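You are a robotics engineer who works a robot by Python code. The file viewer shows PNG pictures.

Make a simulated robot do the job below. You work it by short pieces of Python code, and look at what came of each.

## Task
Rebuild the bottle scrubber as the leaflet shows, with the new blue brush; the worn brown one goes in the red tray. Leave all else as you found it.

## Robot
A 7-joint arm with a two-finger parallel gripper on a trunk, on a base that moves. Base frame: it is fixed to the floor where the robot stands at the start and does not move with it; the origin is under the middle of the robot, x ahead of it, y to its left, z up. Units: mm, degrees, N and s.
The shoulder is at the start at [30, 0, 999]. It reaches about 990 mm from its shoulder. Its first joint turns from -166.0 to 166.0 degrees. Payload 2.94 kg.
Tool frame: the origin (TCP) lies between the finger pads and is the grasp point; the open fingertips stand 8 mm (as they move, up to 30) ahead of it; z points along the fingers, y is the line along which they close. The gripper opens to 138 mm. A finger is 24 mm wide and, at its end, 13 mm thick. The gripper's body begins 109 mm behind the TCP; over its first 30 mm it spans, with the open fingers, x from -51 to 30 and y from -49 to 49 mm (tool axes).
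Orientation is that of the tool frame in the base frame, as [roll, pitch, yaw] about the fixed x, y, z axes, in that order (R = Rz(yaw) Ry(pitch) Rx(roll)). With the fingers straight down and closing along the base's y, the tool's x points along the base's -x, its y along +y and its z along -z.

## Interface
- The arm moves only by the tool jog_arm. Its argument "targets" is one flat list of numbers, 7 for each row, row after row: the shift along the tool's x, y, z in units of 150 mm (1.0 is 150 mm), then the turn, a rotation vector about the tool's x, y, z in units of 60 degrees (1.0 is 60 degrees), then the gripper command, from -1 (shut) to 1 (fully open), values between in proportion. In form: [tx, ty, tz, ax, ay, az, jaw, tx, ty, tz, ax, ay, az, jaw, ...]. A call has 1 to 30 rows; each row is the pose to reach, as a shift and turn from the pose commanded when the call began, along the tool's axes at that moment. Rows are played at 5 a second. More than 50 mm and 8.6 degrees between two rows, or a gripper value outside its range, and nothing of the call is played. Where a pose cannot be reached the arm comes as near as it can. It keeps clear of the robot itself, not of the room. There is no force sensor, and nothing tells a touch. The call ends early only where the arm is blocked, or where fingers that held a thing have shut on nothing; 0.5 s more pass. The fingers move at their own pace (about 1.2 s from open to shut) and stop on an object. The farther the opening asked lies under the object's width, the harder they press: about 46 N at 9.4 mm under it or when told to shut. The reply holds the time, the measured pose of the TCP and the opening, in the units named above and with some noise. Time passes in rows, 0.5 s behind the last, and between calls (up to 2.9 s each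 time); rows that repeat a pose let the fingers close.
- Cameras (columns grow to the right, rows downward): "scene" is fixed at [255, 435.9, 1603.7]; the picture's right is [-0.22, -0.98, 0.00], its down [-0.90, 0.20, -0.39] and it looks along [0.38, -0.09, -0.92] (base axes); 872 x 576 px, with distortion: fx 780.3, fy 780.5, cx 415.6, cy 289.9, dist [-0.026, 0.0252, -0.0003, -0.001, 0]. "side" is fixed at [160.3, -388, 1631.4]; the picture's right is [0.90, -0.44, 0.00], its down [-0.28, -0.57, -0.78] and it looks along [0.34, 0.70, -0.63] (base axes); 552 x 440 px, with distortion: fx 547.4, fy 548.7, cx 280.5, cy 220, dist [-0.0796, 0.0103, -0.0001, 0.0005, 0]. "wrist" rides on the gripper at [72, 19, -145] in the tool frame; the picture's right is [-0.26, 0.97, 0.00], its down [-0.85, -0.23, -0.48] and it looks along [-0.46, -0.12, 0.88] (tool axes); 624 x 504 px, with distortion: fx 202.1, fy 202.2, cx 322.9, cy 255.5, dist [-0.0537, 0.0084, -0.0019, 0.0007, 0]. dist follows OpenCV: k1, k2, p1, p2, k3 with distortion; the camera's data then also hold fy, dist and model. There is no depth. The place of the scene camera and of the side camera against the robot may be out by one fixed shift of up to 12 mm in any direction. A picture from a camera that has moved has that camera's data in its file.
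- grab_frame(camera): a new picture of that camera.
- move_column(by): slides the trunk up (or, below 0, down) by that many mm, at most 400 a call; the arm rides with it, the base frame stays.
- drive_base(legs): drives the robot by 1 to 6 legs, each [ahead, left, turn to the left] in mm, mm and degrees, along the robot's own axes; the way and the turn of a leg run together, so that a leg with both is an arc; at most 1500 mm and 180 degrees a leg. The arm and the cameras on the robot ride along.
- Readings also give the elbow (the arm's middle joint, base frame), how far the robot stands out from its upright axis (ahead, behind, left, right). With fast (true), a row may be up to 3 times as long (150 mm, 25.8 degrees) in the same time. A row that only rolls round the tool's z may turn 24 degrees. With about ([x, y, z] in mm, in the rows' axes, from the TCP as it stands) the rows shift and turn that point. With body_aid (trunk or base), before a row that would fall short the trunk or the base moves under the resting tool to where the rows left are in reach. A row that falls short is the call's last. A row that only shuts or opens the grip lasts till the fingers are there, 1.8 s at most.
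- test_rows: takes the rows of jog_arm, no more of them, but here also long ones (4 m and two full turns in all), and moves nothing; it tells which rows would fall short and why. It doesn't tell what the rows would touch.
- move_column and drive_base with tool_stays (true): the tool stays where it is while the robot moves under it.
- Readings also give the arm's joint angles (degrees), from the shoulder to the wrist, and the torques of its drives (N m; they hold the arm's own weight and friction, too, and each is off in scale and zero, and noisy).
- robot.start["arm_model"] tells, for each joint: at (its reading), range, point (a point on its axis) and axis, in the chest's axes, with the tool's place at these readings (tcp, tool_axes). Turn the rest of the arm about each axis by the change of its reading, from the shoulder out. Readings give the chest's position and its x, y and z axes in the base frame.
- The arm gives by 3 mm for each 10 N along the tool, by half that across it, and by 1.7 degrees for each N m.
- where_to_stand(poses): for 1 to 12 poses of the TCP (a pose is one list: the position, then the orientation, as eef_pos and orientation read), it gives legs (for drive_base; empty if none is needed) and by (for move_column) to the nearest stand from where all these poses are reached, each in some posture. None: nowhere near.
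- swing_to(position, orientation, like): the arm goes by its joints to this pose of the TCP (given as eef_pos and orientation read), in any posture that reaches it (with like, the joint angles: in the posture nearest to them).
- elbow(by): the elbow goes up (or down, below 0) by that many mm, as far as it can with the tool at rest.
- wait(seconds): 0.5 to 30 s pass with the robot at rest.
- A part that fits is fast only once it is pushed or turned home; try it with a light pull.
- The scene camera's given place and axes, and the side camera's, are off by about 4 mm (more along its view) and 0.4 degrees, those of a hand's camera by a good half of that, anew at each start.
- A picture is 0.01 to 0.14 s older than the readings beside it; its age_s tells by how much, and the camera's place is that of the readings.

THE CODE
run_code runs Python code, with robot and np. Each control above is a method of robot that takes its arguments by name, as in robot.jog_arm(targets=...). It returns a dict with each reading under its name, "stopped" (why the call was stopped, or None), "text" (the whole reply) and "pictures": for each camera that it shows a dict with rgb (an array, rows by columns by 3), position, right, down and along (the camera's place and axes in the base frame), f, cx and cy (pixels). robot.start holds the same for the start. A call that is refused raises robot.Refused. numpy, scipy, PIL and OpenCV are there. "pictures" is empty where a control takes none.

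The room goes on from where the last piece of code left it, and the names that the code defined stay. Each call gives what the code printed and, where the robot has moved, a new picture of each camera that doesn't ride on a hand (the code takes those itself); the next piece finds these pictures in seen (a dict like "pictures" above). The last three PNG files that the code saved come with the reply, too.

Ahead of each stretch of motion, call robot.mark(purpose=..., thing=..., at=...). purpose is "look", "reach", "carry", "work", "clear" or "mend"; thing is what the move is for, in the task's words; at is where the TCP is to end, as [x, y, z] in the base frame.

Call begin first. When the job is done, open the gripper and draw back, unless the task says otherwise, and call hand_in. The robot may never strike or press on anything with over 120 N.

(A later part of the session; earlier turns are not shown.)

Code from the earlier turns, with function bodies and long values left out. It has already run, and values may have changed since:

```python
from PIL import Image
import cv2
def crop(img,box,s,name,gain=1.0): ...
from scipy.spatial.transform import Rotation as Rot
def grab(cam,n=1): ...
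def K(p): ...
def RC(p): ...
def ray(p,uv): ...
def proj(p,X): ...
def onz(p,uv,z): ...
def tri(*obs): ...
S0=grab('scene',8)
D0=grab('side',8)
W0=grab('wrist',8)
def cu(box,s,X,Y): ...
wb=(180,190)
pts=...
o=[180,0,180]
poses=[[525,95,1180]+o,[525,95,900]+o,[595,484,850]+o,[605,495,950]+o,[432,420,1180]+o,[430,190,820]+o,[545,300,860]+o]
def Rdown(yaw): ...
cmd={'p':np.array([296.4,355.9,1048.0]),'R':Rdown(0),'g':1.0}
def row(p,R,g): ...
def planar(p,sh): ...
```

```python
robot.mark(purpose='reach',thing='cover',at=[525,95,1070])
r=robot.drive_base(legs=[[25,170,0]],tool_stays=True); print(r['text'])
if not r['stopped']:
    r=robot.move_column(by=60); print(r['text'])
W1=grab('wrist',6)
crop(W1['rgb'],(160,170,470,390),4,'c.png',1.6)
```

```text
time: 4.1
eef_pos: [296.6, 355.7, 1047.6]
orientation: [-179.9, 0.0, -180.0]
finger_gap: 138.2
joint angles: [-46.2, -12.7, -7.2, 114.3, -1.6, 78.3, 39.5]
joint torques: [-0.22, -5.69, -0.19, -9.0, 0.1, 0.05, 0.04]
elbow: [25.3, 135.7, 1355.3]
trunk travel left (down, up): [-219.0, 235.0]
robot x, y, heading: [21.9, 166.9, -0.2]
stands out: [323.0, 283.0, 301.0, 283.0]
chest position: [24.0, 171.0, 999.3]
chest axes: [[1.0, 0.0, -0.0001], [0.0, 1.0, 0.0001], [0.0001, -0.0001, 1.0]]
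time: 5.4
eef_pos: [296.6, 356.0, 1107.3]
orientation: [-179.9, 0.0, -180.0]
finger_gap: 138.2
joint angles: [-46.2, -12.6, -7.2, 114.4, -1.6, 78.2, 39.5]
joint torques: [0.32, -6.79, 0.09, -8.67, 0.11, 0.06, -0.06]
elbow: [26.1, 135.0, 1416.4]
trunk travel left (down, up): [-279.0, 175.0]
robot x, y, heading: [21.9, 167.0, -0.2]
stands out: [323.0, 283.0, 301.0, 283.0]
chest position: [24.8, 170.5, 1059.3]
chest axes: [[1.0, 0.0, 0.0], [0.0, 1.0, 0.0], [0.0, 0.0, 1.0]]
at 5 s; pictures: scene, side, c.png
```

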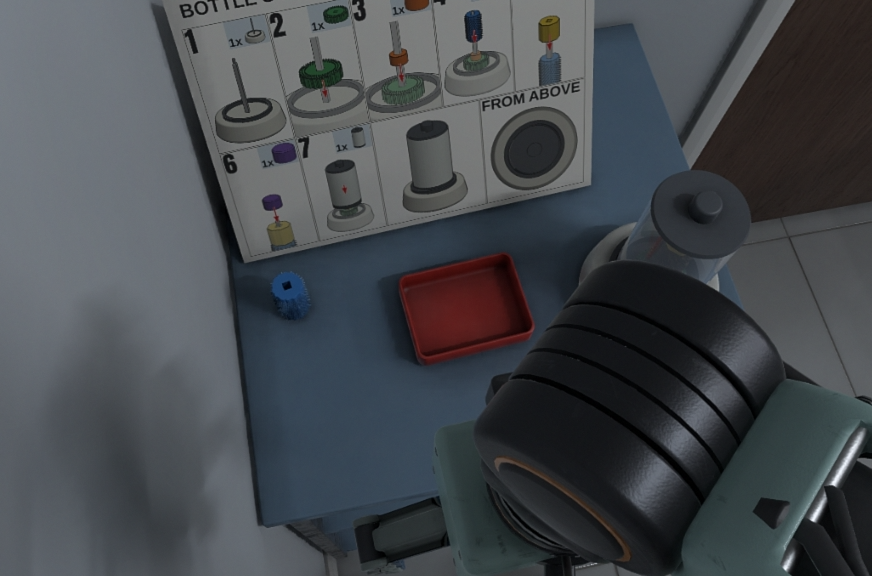

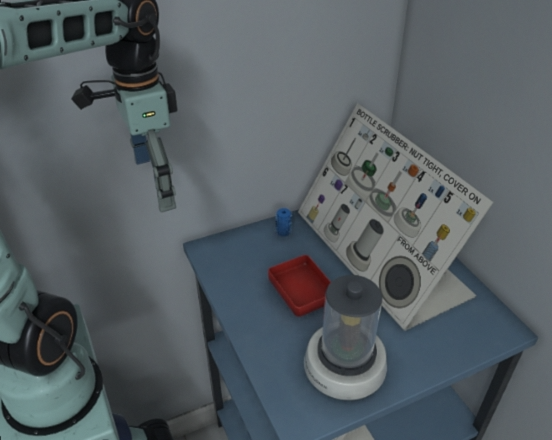

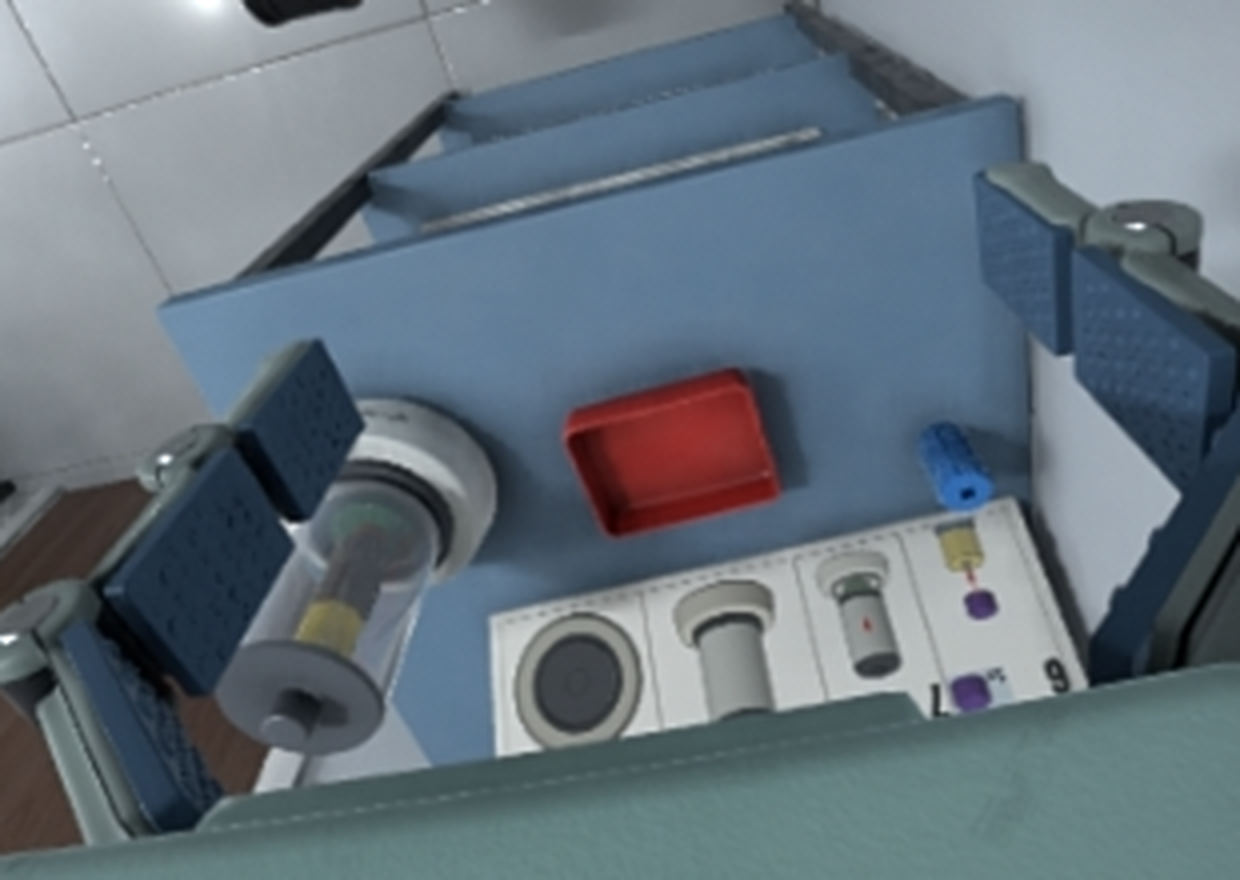

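```python
cmd={'p':np.array([296.6,355.9,1107.5]),'yaw':0.0,'g':1.0}
LOG=[]
def G(gap): return float(np.clip(gap/69.0-1,-1,1))
def mkrows(L):
    R=Rdown(cmd['yaw']); T=[]
    for p,yaw,g in L:
        T+=list(R.T@(np.array(p,float)-cmd['p'])/150)+[0,0,-(yaw-cmd['yaw'])/60,g]
    return [float(x) for x in T]
def play(L,**kw):
    r=robot.jog_arm(targets=mkrows(L),**kw)
    cmd.update(p=np.array(L[-1][0],float),yaw=L[-1][1],g=L[-1][2])
    LOG.append((dict(cmd),{k:v for k,v in r.items() if k!='pictures'}))
    print('t',r['time'],'cmd',cmd['p'],round(cmd['yaw'],1),'| err',np.array(r['eef_pos'])-cmd['p'],r['orientation'],'gap',r['finger_gap'],'\n   q',r['joint angles'],'tau',r['joint torques'])
    if r['stopped']: print('STOPPED',r['text'])
    return r
def path(way,yaw=None,gap=None,v=42,acc=16,rad=30,gspan=(0,1),yspan=(0,1),start=None,vend=None):
    p0,y0,g0=start if start is not None else (cmd['p'],cmd['yaw'],cmd['g'])
    W=[np.array(p0,float)]+[np.array(w,float) for w in way]
    y1=y0 if yaw is None else yaw; g1=g0 if gap is None else G(gap)
    pts=[W[0]]
    for i in range(1,len(W)-1):
        a,b,c=W[i-1],W[i],W[i+1]; la,lc=np.linalg.norm(a-b),np.linalg.norm(c-b)
        rr=rad[i-1] if hasattr(rad,'__len__') else rad
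        A=b+(a-b)/la*min(rr,la/2);C=b+(c-b)/lc*min(rr,lc/2)
        for t in np.linspace(0,1,12): pts.append((1-t)**2*A+2*t*(1-t)*b+t*t*C)
    pts.append(W[-1]); pts=np.array(pts); s=np.r_[0,np.cumsum(np.linalg.norm(np.diff(pts,axis=0),axis=1))]
    for n in range(1,60):
        k=np.arange(n); w=np.minimum(v,np.minimum(acc*(k+0.7),acc*(n-1-k+0.6)+(vend or 0)))
        u=np.cumsum(w)/w.sum(); tt=(k+1)/n
        uy=np.clip((tt-yspan[0])/(yspan[1]-yspan[0]),0,1)
        if w.sum()>=s[-1] and abs(y1-y0)*np.diff(np.r_[0,uy]).max()<=8.4: break
    ug=np.clip((tt-gspan[0])/(gspan[1]-gspan[0]),0,1)
    return [(np.array([np.interp(a*s[-1],s,pts[:,j]) for j in range(3)]),y0+(y1-y0)*b,g0+(g1-g0)*c) for a,b,c in zip(u,uy,ug)]
print(onz(W1,cu((160,170),4,280,728),1000),onz(W1,cu((160,170),4,280,728),990))
robot.mark(purpose='reach',thing='cover',at=[527,96,1062])
r=play(path([[527,96,1062]],gap=56,gspan=(0,0.7)))
print(r['text'])
W2=grab('wrist',6);S2=grab('scene',4);D2=grab('side',4)
crop(W2['rgb'],(0,0,624,504),2,'c.png',1.6)
crop(W2['rgb'],(240,150,410,320),6,'b.png',1.6)
```

```text
[ 517.49  103.61 1000.  ] [529.08  92.86 990.  ]
t 7.9 cmd [ 527.   96. 1062.] 0.0 | err [-0.2  0.5  0.7] [180.0, 0.1, -179.7] gap 55.9 
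   q [-16.8, 18.1, -32.9, 89.7, 10.2, 75.1, -17.6] tau [-0.13, -15.25, -2.4, -8.72, -0.02, -0.02, -0.01]
time: 7.9
eef_pos: [526.8, 96.5, 1062.7]
orientation: [180.0, 0.1, -179.7]
finger_gap: 55.9
joint angles: [-16.8, 18.1, -32.9, 89.7, 10.2, 75.1, -17.6]
joint torques: [-0.13, -15.25, -2.4, -8.72, -0.02, -0.02, -0.01]
elbow: [191.7, 195.6, 1394.6]
joints allow a turn about the tool's z of: [230.0, -160.0]
trunk travel left (down, up): [-279.0, 175.0]
robot x, y, heading: [21.9, 167.0, -0.2]
stands out: [553.0, 283.0, 301.0, 283.0]
chest position: [24.8, 170.5, 1059.3]
chest axes: [[1.0, 0.0, -0.0001], [0.0, 1.0, 0.0], [0.0001, 0.0, 1.0]]
at 8 s; pictures: scene, side, c.png, b.png
```

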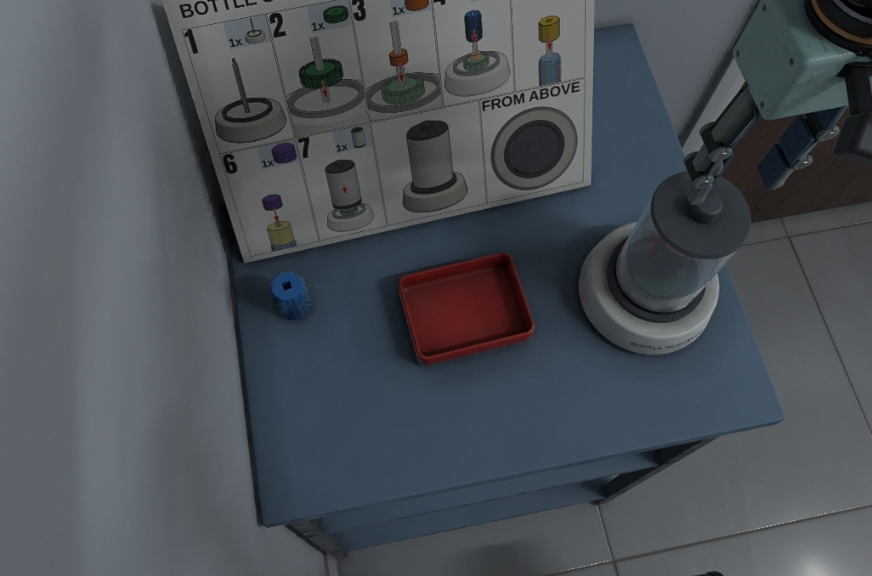

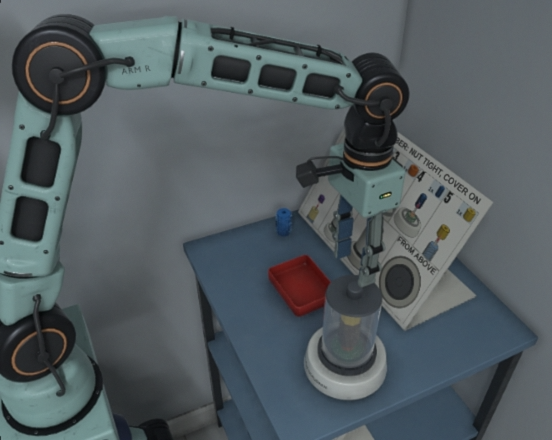

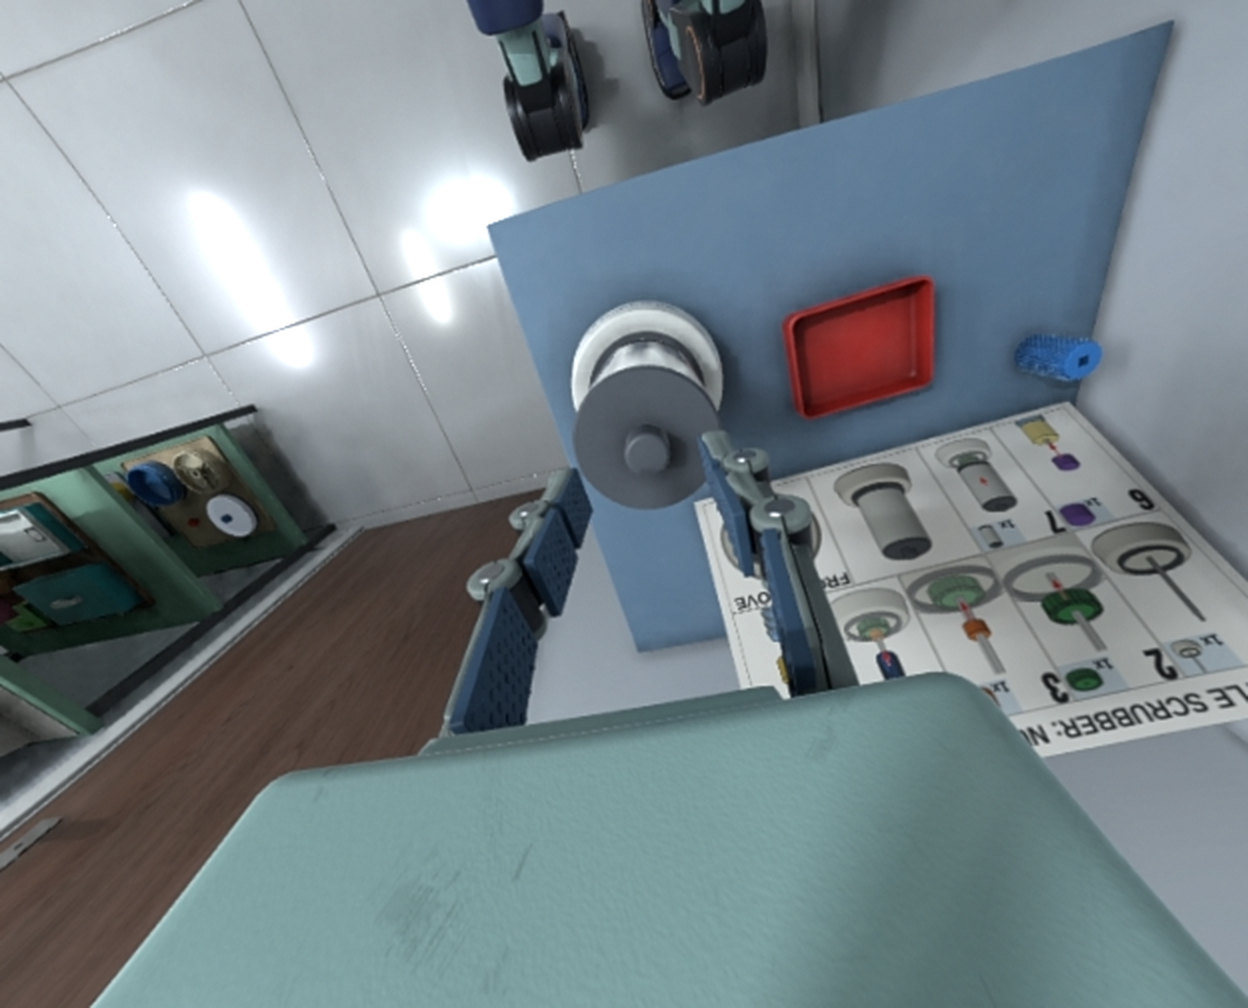

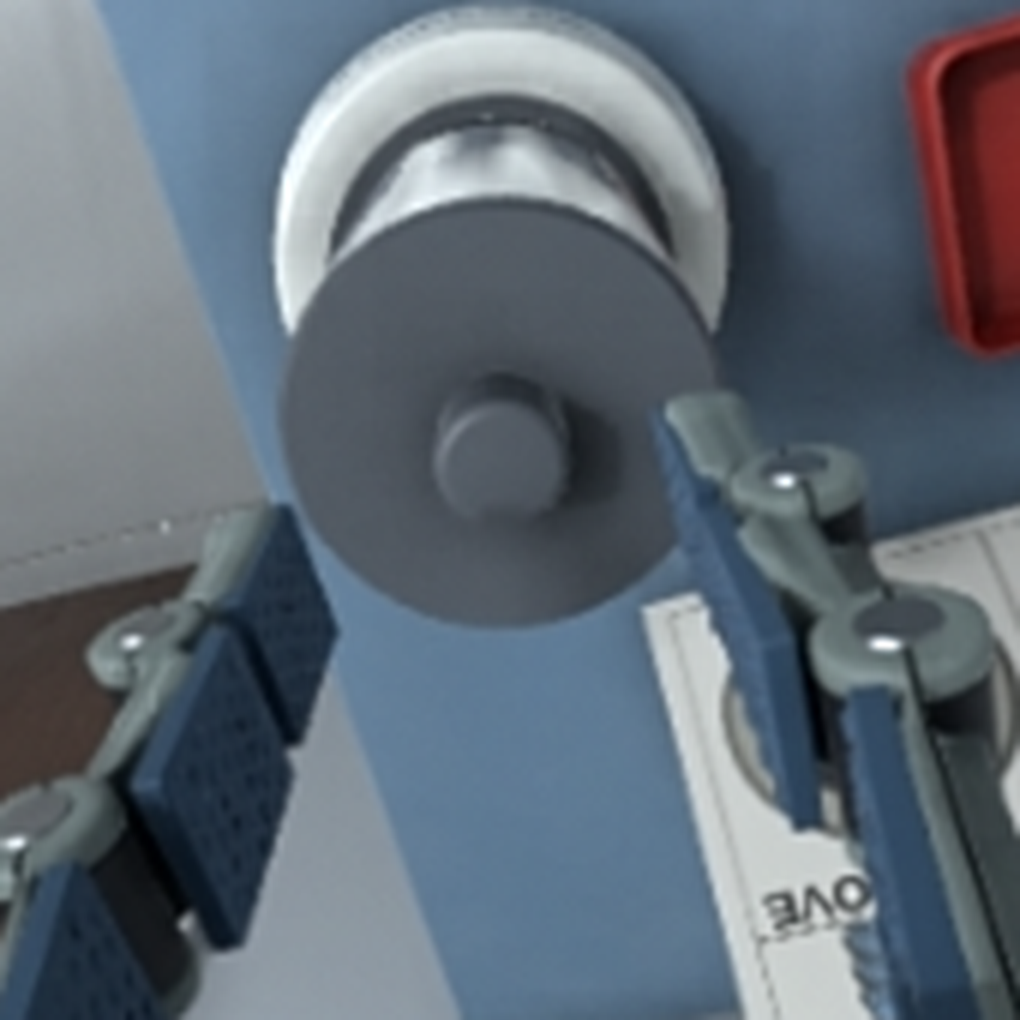

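```python
from PIL import ImageDraw
def tiles(items,name,half=8,s=14,cols=6,gain=1.6):
    n=len(items); w=(2*half+1)*s; rows=(n+cols-1)//cols
    out=Image.new('RGB',(cols*(w+4),rows*(w+4)))
    for i,(lab,p,uv) in enumerate(items):
        M=np.array([[1/s,0,uv[0]-(w-1)/2/s],[0,1/s,uv[1]-(w-1)/2/s]])
        t=cv2.warpAffine(p['rgb'].astype(np.float32),M,(w,w),flags=cv2.INTER_CUBIC|cv2.WARP_INVERSE_MAP)
        im=Image.fromarray(np.clip(t*gain,0,255).astype(np.uint8)); d=ImageDraw.Draw(im); c=(w-1)/2
        d.line([c-8,c,c+8,c],fill='red');d.line([c,c-8,c,c+8],fill='red');d.text((3,3),lab,fill='yellow')
        out.paste(im,((i%cols)*(w+4),(i//cols)*(w+4)))
    out.save(name)
V={'S0':S0,'D0':D0,'W0':W0,'W1':W1,'W2':W2,'S2':S2,'D2':D2}
b1=(160,170)
OB={
'brush':{'S0':pts['brush'][0],'D0':pts['brush'][1],'W0':pts['brush'][2],'W1':cu(b1,4,967,493),'W2':cu((0,0),2,1083,360)},
'leafR':{'S0':pts['leafR'][0],'D0':pts['leafR'][1],'W0':pts['leafR'][2],'W1':cu(b1,4,489,617),'W2':cu((240,150),6,642,607)},
'leafL':{'S0':pts['leafL'][0],'D0':pts['leafL'][1],'W0':pts['leafL'][2],'W1':cu(b1,4,1015,497),'W2':cu((0,0),2,1069,402)},
'tabL':{'S0':pts['tabL'][0],'D0':pts['tabL'][1],'W0':pts['tabL'][2],'W1':cu(b1,4,1018,102),'W2':cu((0,0),2,1172,20)},
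'tabR':{'S2':(783,419),'W0':cu(wb,5,35,340),'W1':cu(b1,4,158,308),'W2':cu((0,0),2,488,226)},
'tabF':{'S0':(632,24),'D0':(537,338),'W2':cu((0,0),2,638,651)},
'knob':{'S0':cu((560,150),5,746,262),'D0':cu((280,260),8,601,215),'W1':cu(b1,4,280,728),'W2':cu((240,150),6,501,461)},
}
tiles([(k+' '+v,V[v],uv) for k in OB for v,uv in OB[k].items()],'a.png')
crop(S2['rgb'],(670,90,830,230),7,'b.png',1.8)
crop(D2['rgb'],(315,195,405,320),9,'c.png',1.5)
```

```text
at 8 s; pictures: a.png, b.png, c.png
```

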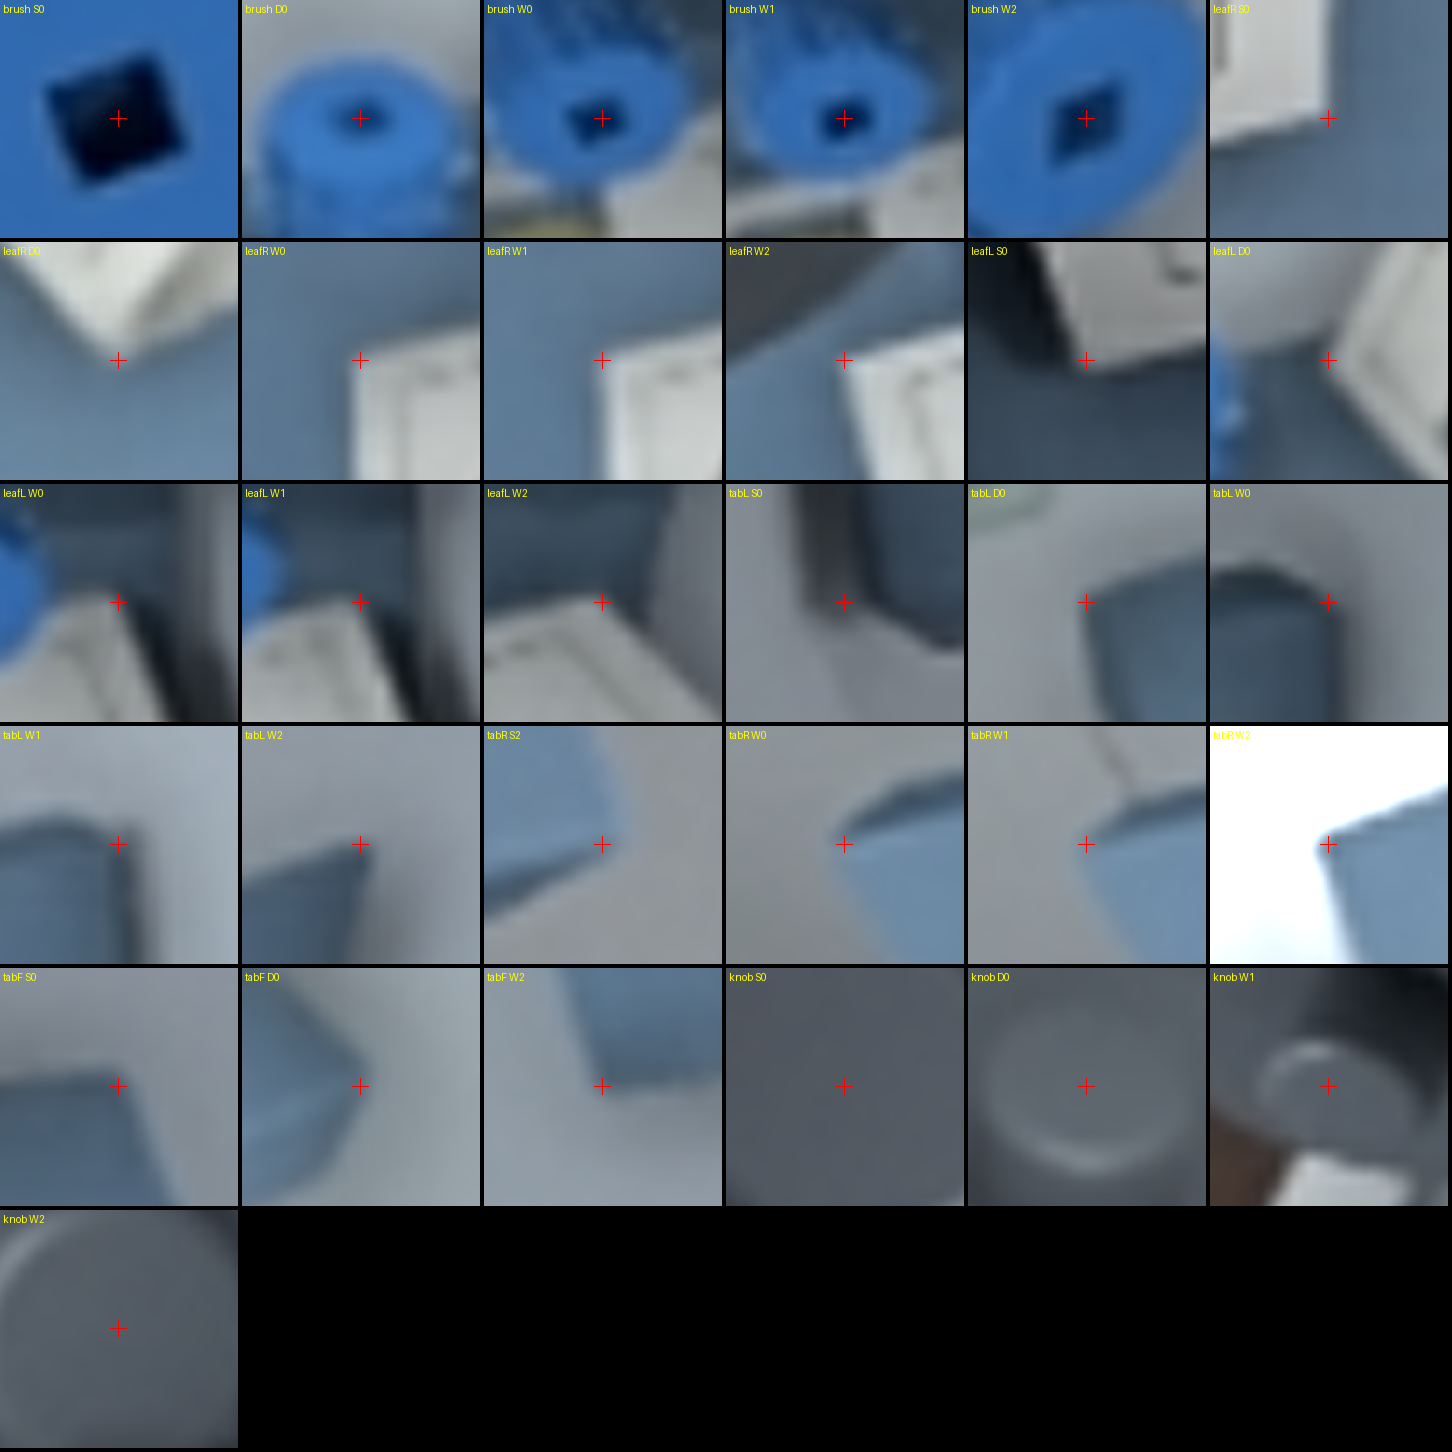

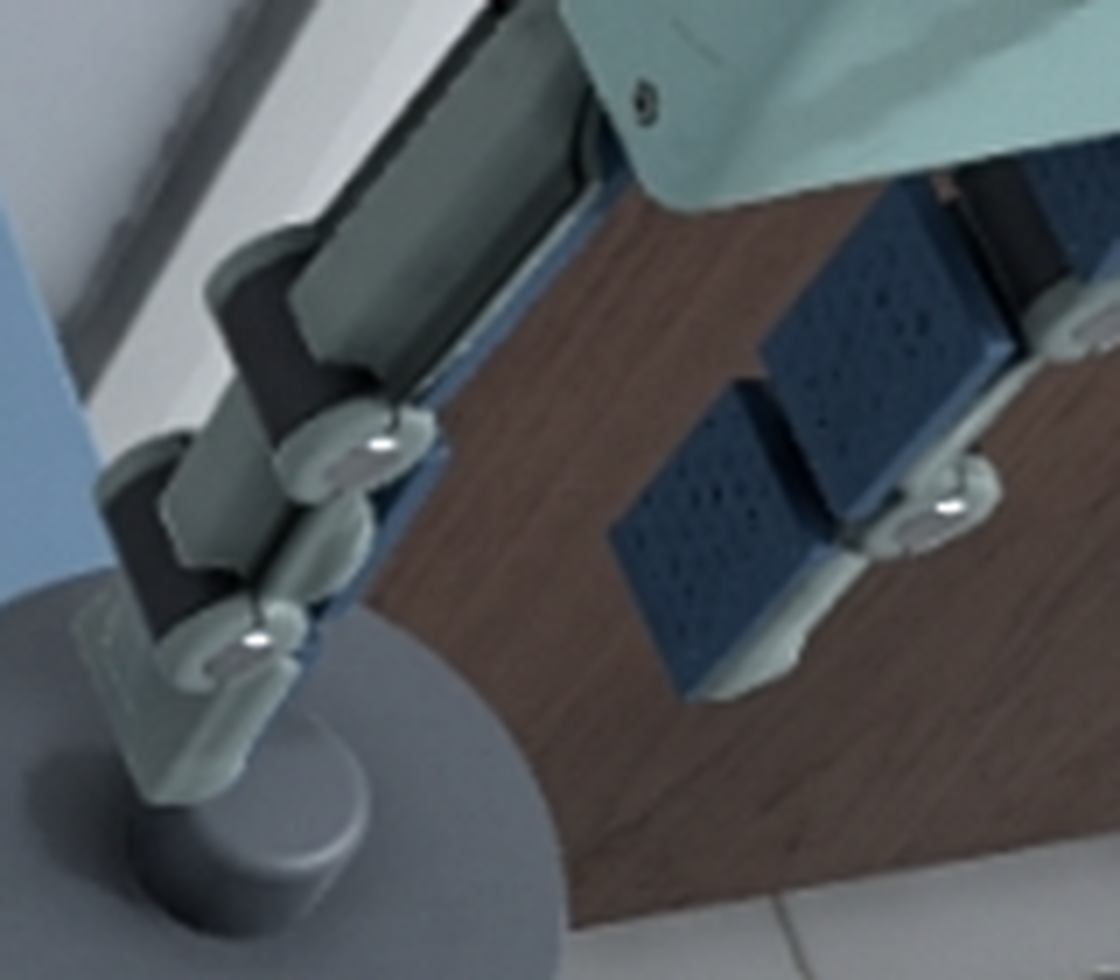

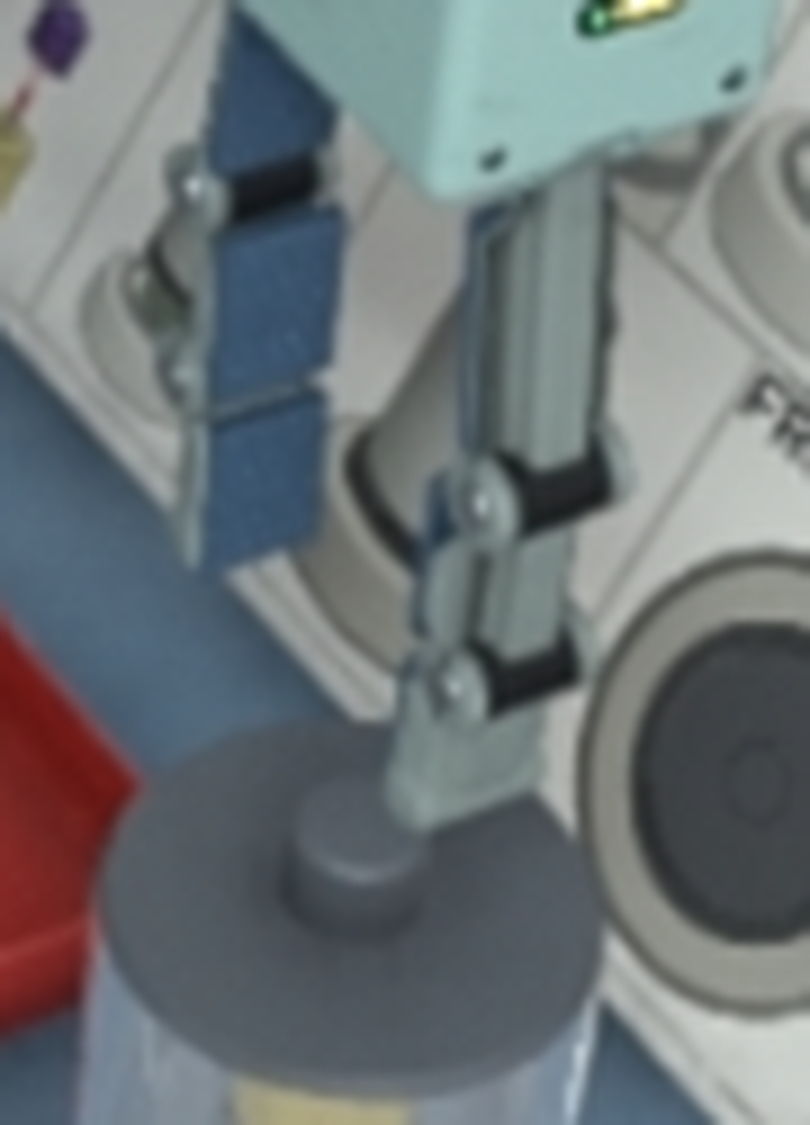

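```python
from scipy.optimize import least_squares
def adj(k,v,dx,dy): u=OB[k][v]; OB[k][v]=(u[0]+dx/14,u[1]+dy/14)
adj('brush','S0',-1,1);adj('brush','W0',-4,2);adj('brush','W1',1,0);adj('brush','W2',1,5);adj('brush','D0',-2,0)
adj('leafR','W0',-7,-5);adj('leafR','W1',0,-4);adj('leafR','W2',-2,-2);adj('leafR','D0',0,5);adj('leafR','S0',0,2)
adj('leafL','S0',-3,14);adj('leafL','W0',-3,-8);adj('leafL','W1',-3,-5);adj('leafL','W2',0,-7);adj('leafL','D0',-3,0)
adj('tabL','S0',30,2);adj('tabL','W2',16,-3);adj('tabL','W0',8,0);adj('tabL','W1',8,0);adj('tabL','D0',-5,-3)
adj('tabR','S2',22,-3);adj('tabR','W0',-10,-2);adj('tabR','W1',-8,2);adj('tabR','W2',-10,-4)
adj('tabF','S0',6,-16);adj('tabF','D0',14,-16);adj('tabF','W2',0,10);adj('knob','W1',10,16)
def Rm(r): return Rot.from_euler('xyz',r['orientation'],degrees=True).as_matrix()
for rr,w in ((robot.start,W0),(LOG[-1][1],W2)):
    print(Rm(rr).T@(w['position']-np.array(rr['eef_pos'])), (RC(w)@Rm(rr)).ravel()*100)
MP=np.mean([Rm(rr).T@(w['position']-np.array(rr['eef_pos'])) for rr,w in ((robot.start,W0),(LOG[-1][1],W2))],axis=0)
MR=Rot.from_matrix([RC(w)@Rm(rr) for rr,w in ((robot.start,W0),(LOG[-1][1],W2))]).mean().as_matrix()
def toolpose(w):
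    R=RC(w).T@MR; return w['position']-R@MP,R
def apply(p,c,sh=np.zeros(3)):
    q=dict(p); R=RC(p); q['position']=p['position']+R.T@c[:3]+sh
    R2=Rot.from_rotvec(c[3:6],degrees=True).as_matrix()@R
    q['right'],q['down'],q['along']=R2; return q
# finger obs: view, wristview, sx, sy, gap, ztip key, uv
FO=[('S2','W2',-1,-1,55.9,'z56',cu((670,90),7,607,535)),('S2','W2',1,-1,55.9,'z56',cu((670,90),7,685,700)),
('D2','W2',1,1,55.9,'z56',cu((315,195),9,203,572)),('D2','W2',-1,1,55.9,'z56',cu((315,195),9,318,535)),
('W2','W2',1,-1,55.9,'z56',cu((240,150),6,290,504)),('W2','W2',-1,-1,55.9,'z56',cu((240,150),6,339,632)),('W2','W2',1,1,55.9,'z56',cu((240,150),6,650,408)),
('W1','W1',1,-1,138.2,'z138',cu(b1,4,321,339)),('W1','W1',-1,-1,138.2,'z138',cu(b1,4,364,424)),('W1','W1',1,1,138.2,'z138',cu(b1,4,975,174)),('W1','W1',-1,1,138.2,'z138',cu(b1,4,981,270))]
def BA(verbose=True):
    global CAL,PT,ZT,WN
    ks=list(OB); zs=sorted({f[5] for f in FO}); ws=sorted({v for k in OB for v in OB[k] if v[0]=='W'}|{f[1] for f in FO})
    x0=np.r_[np.zeros(21),11,0,[20]*len(zs),np.zeros(6*len(ws)),np.concatenate([tri(*[(V[v],uv) for v,uv in OB[k].items()])[0] for k in ks])]
    def unpack(x):
        i=23+len(zs); j=i+6*len(ws)
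        return dict(zip(zs,x[23:i])),dict(zip(ws,x[i:j].reshape(-1,6))),dict(zip(ks,x[j:].reshape(-1,3)))
    def f(x,show=False):
        Z,N,Pp=unpack(x); C={};TP={}
        for v in V:
            if v[0]=='W':
                if v in N: q=apply(V[v],N[v]); TP[v]=toolpose(q); C[v]=apply(q,x[15:21])
            else: C[v]=apply(V[v],x[3:9] if v[0]=='S' else x[9:15],x[:3])
        res=[x[:3]/7,x[3:9]/[2.5,2.5,4,.3,.3,.3],x[9:15]/[2.5,2.5,4,.3,.3,.3],x[15:21]/[1.5,1.5,2.5,.2,.2,.2],[x[22]/1.0]]
        for v in N: res.append(N[v]/[.3,.3,.3,.06,.06,.06])
        for k in ks:
            for v,uv in OB[k].items():
                e=proj(C[v],Pp[k])[0]-uv; res.append(e/0.4)
                if show and np.abs(e).max()>0.6: print(k,v,e)
        for v,w,sx,sy,gap,zk,uv in FO:
            p,R=TP[w]; e=proj(C[v],p+R@[sx*x[21],sy*(gap/2+x[22]),Z[zk]])[0]-uv; res.append(e/0.5)
            if show and np.abs(e).max()>0.6: print('f',v,sx,sy,e)
        res.append([(Pp['tabL'][2]-Pp['tabR'][2])/.5,(Pp['tabL'][2]-Pp['tabF'][2])/.5,(Pp['leafL'][2]-Pp['leafR'][2])/.5])
        return np.concatenate(res)
    s=least_squares(f,x0,loss='soft_l1'); f(s.x,True); CAL=s.x[:23]; ZT,WN,PT=unpack(s.x)
    sd=np.sqrt(np.diag(np.linalg.inv(s.jac.T@s.jac))); _,_,SD=unpack(sd)
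    print('cost',s.cost,'cal',CAL,ZT)
    for k in ks: print(k,PT[k],SD[k])
def cw(p): return apply(p,CAL[15:21])
def cs(p): return apply(p,CAL[3:9],CAL[:3])
def cd(p): return apply(p,CAL[9:15],CAL[:3])
BA()
```

```text
[  72.3    18.95 -145.53] [-26.21  96.51  -0.16 -84.93 -23.14 -47.44 -45.82 -12.3   88.02]
[  71.85   18.28 -144.43] [-26.57  96.4   -0.2  -84.8  -23.47 -47.51 -45.85 -12.45  87.99]
leafL W2 [-0.69 -0.12]
knob W2 [-0.14  0.63]
f S2 1 -1 [-0.48 -0.79]
f W1 -1 1 [0.5  1.59]
cost 18.652514427484764 cal [ 0.84 -8.09 -4.98  0.7  -1.86  0.58  0.29 -0.09  0.34 -1.35  0.91  0.99
  0.34 -0.16 -0.11  3.02  0.75  0.43  0.1   0.11  0.13 11.34 -0.02] {'z138': np.float64(6.459325505914952), 'z56': np.float64(26.311778041027885)}
brush [604.15 488.1  837.5 ] [1.35 0.97 2.71]
leafR [682.59 113.54 781.36] [1.51 0.95 2.86]
leafL [667.53 536.59 781.63] [1.71 1.24 2.87]
tabL [375.68 557.44 775.84] [1.27 1.12 2.63]
tabR [363.78  -6.97 775.72] [1.11 1.13 2.64]
tabF [913.87 -18.5  775.97] [2.45 1.48 2.67]
knob [534.46  95.9  991.01] [0.78 0.57 2.48]
at 8 s; pictures: none, as the robot has not moved
```

```python
for w in (W0,W1,W2): print(w['position'],RC(w).ravel()*100)
a=np.array([-0.4582,-0.1245,0.88]);a/=np.linalg.norm(a); rt=np.cross(a,[0,0,1]);rt/=np.linalg.norm(rt); MR=np.array([rt,np.cross(a,rt),a]);print(MR)
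MP=np.array([71.8,19.3,-145.0])
def tp(w):
    p,R=toolpose(w); return p,Rot.from_matrix(R@Rdown(0).T).as_euler('zyx',degrees=True)[::-1]
for w in (W0,W1,W2,grab('wrist')): print(tp(w))
BA()
def circ(c,r,z,n=72): t=np.linspace(0,2*np.pi,n+1); return np.c_[c[0]+r*np.cos(t),c[1]+r*np.sin(t),np.full(n+1,z)]
def over(p,curves,box,s,name,gain=1.6,dots=True):
    a=np.clip(p['rgb']*gain,0,255).astype(np.uint8); im=Image.fromarray(a).crop(box); im=im.resize((int(im.width*s),int(im.height*s)),Image.LANCZOS); d=ImageDraw.Draw(im)
    for i,c in enumerate(curves):
        uv=(proj(p,c)-box[:2]+.5)*s-.5; col=['red','yellow','lime','cyan','magenta','orange'][i%6]
        if dots and len(uv)>12:
            for x,y in uv: d.ellipse([x-1.2,y-1.2,x+1.2,y+1.2],fill=col)
        else: d.line([tuple(x) for x in uv],fill=col)
    im.save(name)
c=PT['knob']; zt=PT['tabL'][2]
cur=[circ(c,12,c[2]),circ(c,12,c[2]-18),circ(c,44,c[2]-18),circ(c,76,zt+2),circ(c,52,zt+46)]
over(cs(S0),cur,(560,150,780,370),5,'a.png');over(cd(D0),cur,(280,260,420,410),7,'b.png',1.4);over(cw(W2),cur,(270,140,380,270),8,'c.png')
```

```text
[ 224.4  374.6 1193.1] [ 26.21  96.51  -0.01  84.93 -23.06  47.48  45.82 -12.45 -88.  ]
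[ 224.5  375.3 1252.8] [ 26.24  96.5   -0.02  84.87 -23.07  47.58  45.92 -12.5  -87.95]
[ 454.6  114.4 1207. ] [ 26.06  96.54   0.25  84.84 -23.03  47.66  46.07 -12.21 -87.91]
[[-0.26  0.97  0.  ]
 [-0.85 -0.23 -0.47]
 [-0.46 -0.12  0.88]]
(array([ 296.19,  355.3 , 1048.11]), array([-0.  ,  0.  ,  0.01]))
(array([ 296.46,  355.92, 1107.89]), array([-0.03, -0.06, -0.01]))
(array([ 526.8 ,   95.49, 1062.15]), array([ 0.11, -0.15,  0.09]))
(array([ 526.8 ,   95.49, 1062.15]), array([ 0.11, -0.15,  0.09]))
leafL W2 [-0.69 -0.12]
knob W2 [-0.14  0.65]
f S2 1 -1 [-0.5  -0.72]
f W1 -1 1 [0.5  1.87]
cost 18.817347735712403 cal [ 0.63 -8.51 -4.92  0.7  -1.9   0.57  0.29 -0.1   0.32 -1.39  0.93  0.94
  0.34 -0.17 -0.12  2.46  0.65  0.31  0.1   0.11  0.11 11.38 -0.02] {'z138': np.float64(6.329261070506279), 'z56': np.float64(26.228566315246486)}
brush [604.   487.57 837.58] [1.34 0.97 2.68]
leafR [682.3  112.98 781.44] [1.51 0.95 2.83]
leafL [667.4  536.05 781.71] [1.7  1.24 2.85]
tabL [375.55 557.   775.9 ] [1.25 1.12 2.6 ]
tabR [363.45  -7.41 775.77] [1.12 1.13 2.61]
tabF [913.54 -19.14 776.04] [2.45 1.49 2.64]
knob [534.18  95.38 991.05] [0.78 0.57 2.44]
at 8 s; pictures: a.png, b.png, c.png
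```

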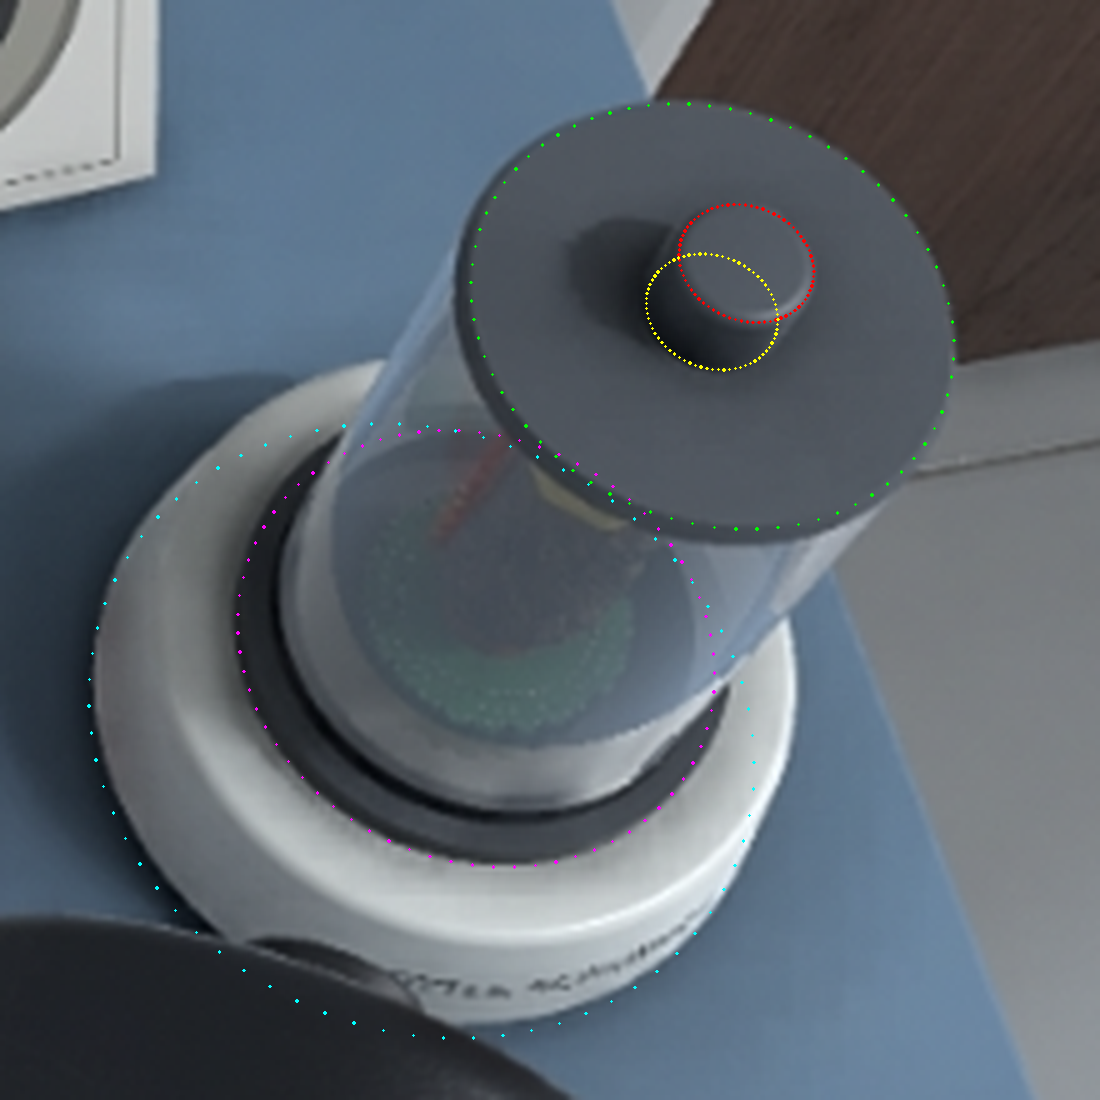

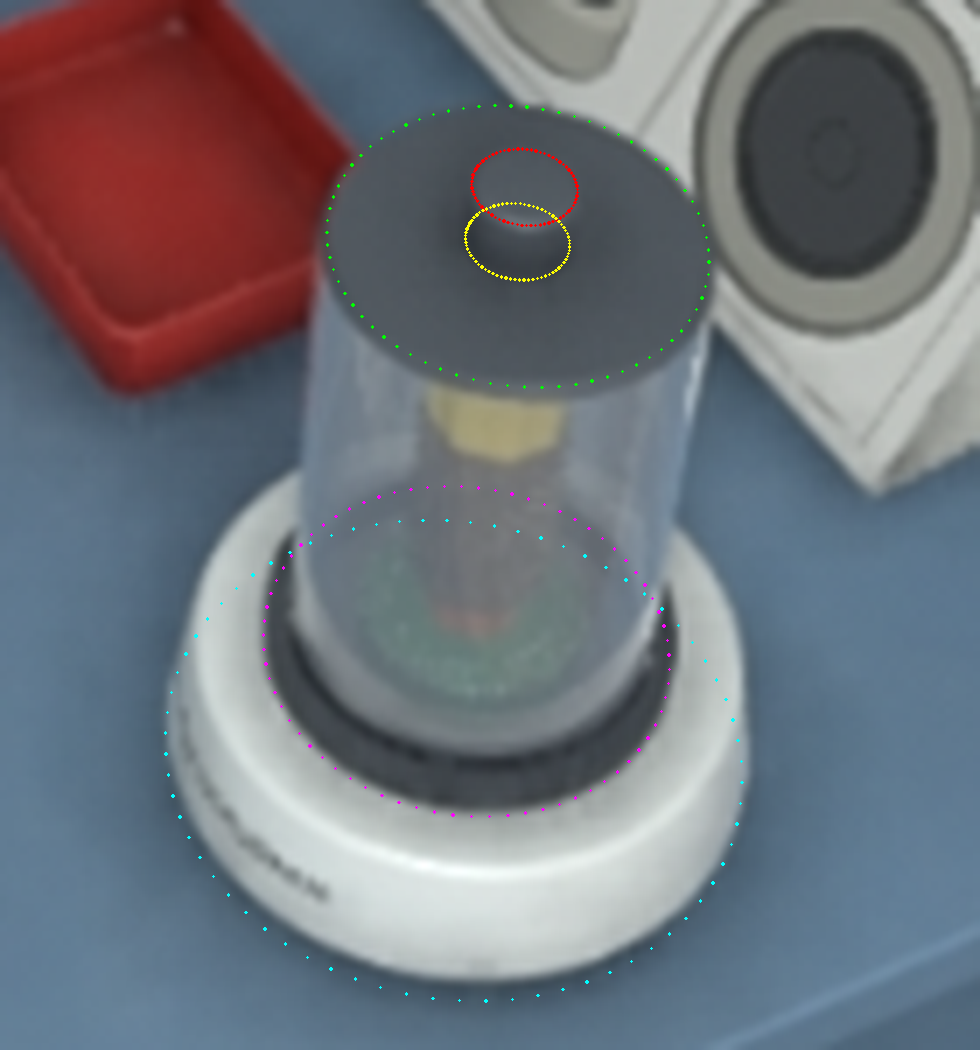

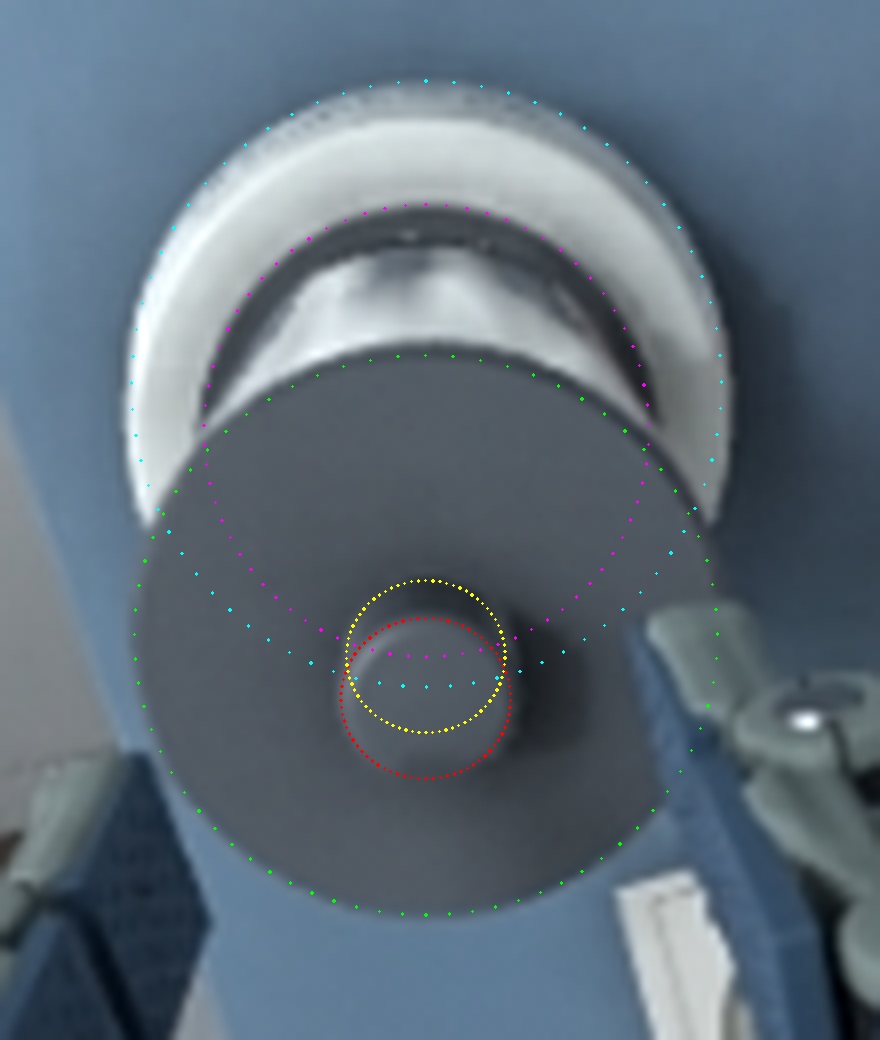

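```python
AX=np.array([534.0,95.8])
def grip(gap): return [(cmd['p'].copy(),cmd['yaw'],G(gap))]
def then_grip(L,gap): return L+[(L[-1][0],L[-1][1],G(gap))]
def snap(n,k=4):
    V['W%d'%n]=grab('wrist',k);V['S%d'%n]=grab('scene',k);V['D%d'%n]=grab('side',k); print(n,'tool',*tp(V['W%d'%n]))
    return cw(V['W%d'%n]),cs(V['S%d'%n]),cd(V['D%d'%n])
robot.mark(purpose='reach',thing='cover',at=[534,96,1005])
L=path([[*AX,1035],[*AX,1005]],v=20,acc=8,gap=44)
r=play(then_grip(L,15))
w,s,d=snap(3)
crop(w['rgb'],(240,150,410,320),6,'b.png',1.6)
crop(d['rgb'],(290,230,420,410),5,'c.png',1.5)
```

```text
t 10.1 cmd [ 534.    95.8 1005. ] 0.0 | err [-0.1  0.3  0.6] [180.0, 0.0, -179.8] gap 25.5 
   q [-17.3, 22.0, -33.7, 94.6, 13.1, 67.4, -19.6] tau [0.62, -15.57, -2.7, -8.49, 0.12, 0.06, 0.0]
3 tool [ 533.29   96.2  1006.31] [ 0.03 -0.02  0.17]
at 10 s; pictures: scene, side, b.png, c.png
```

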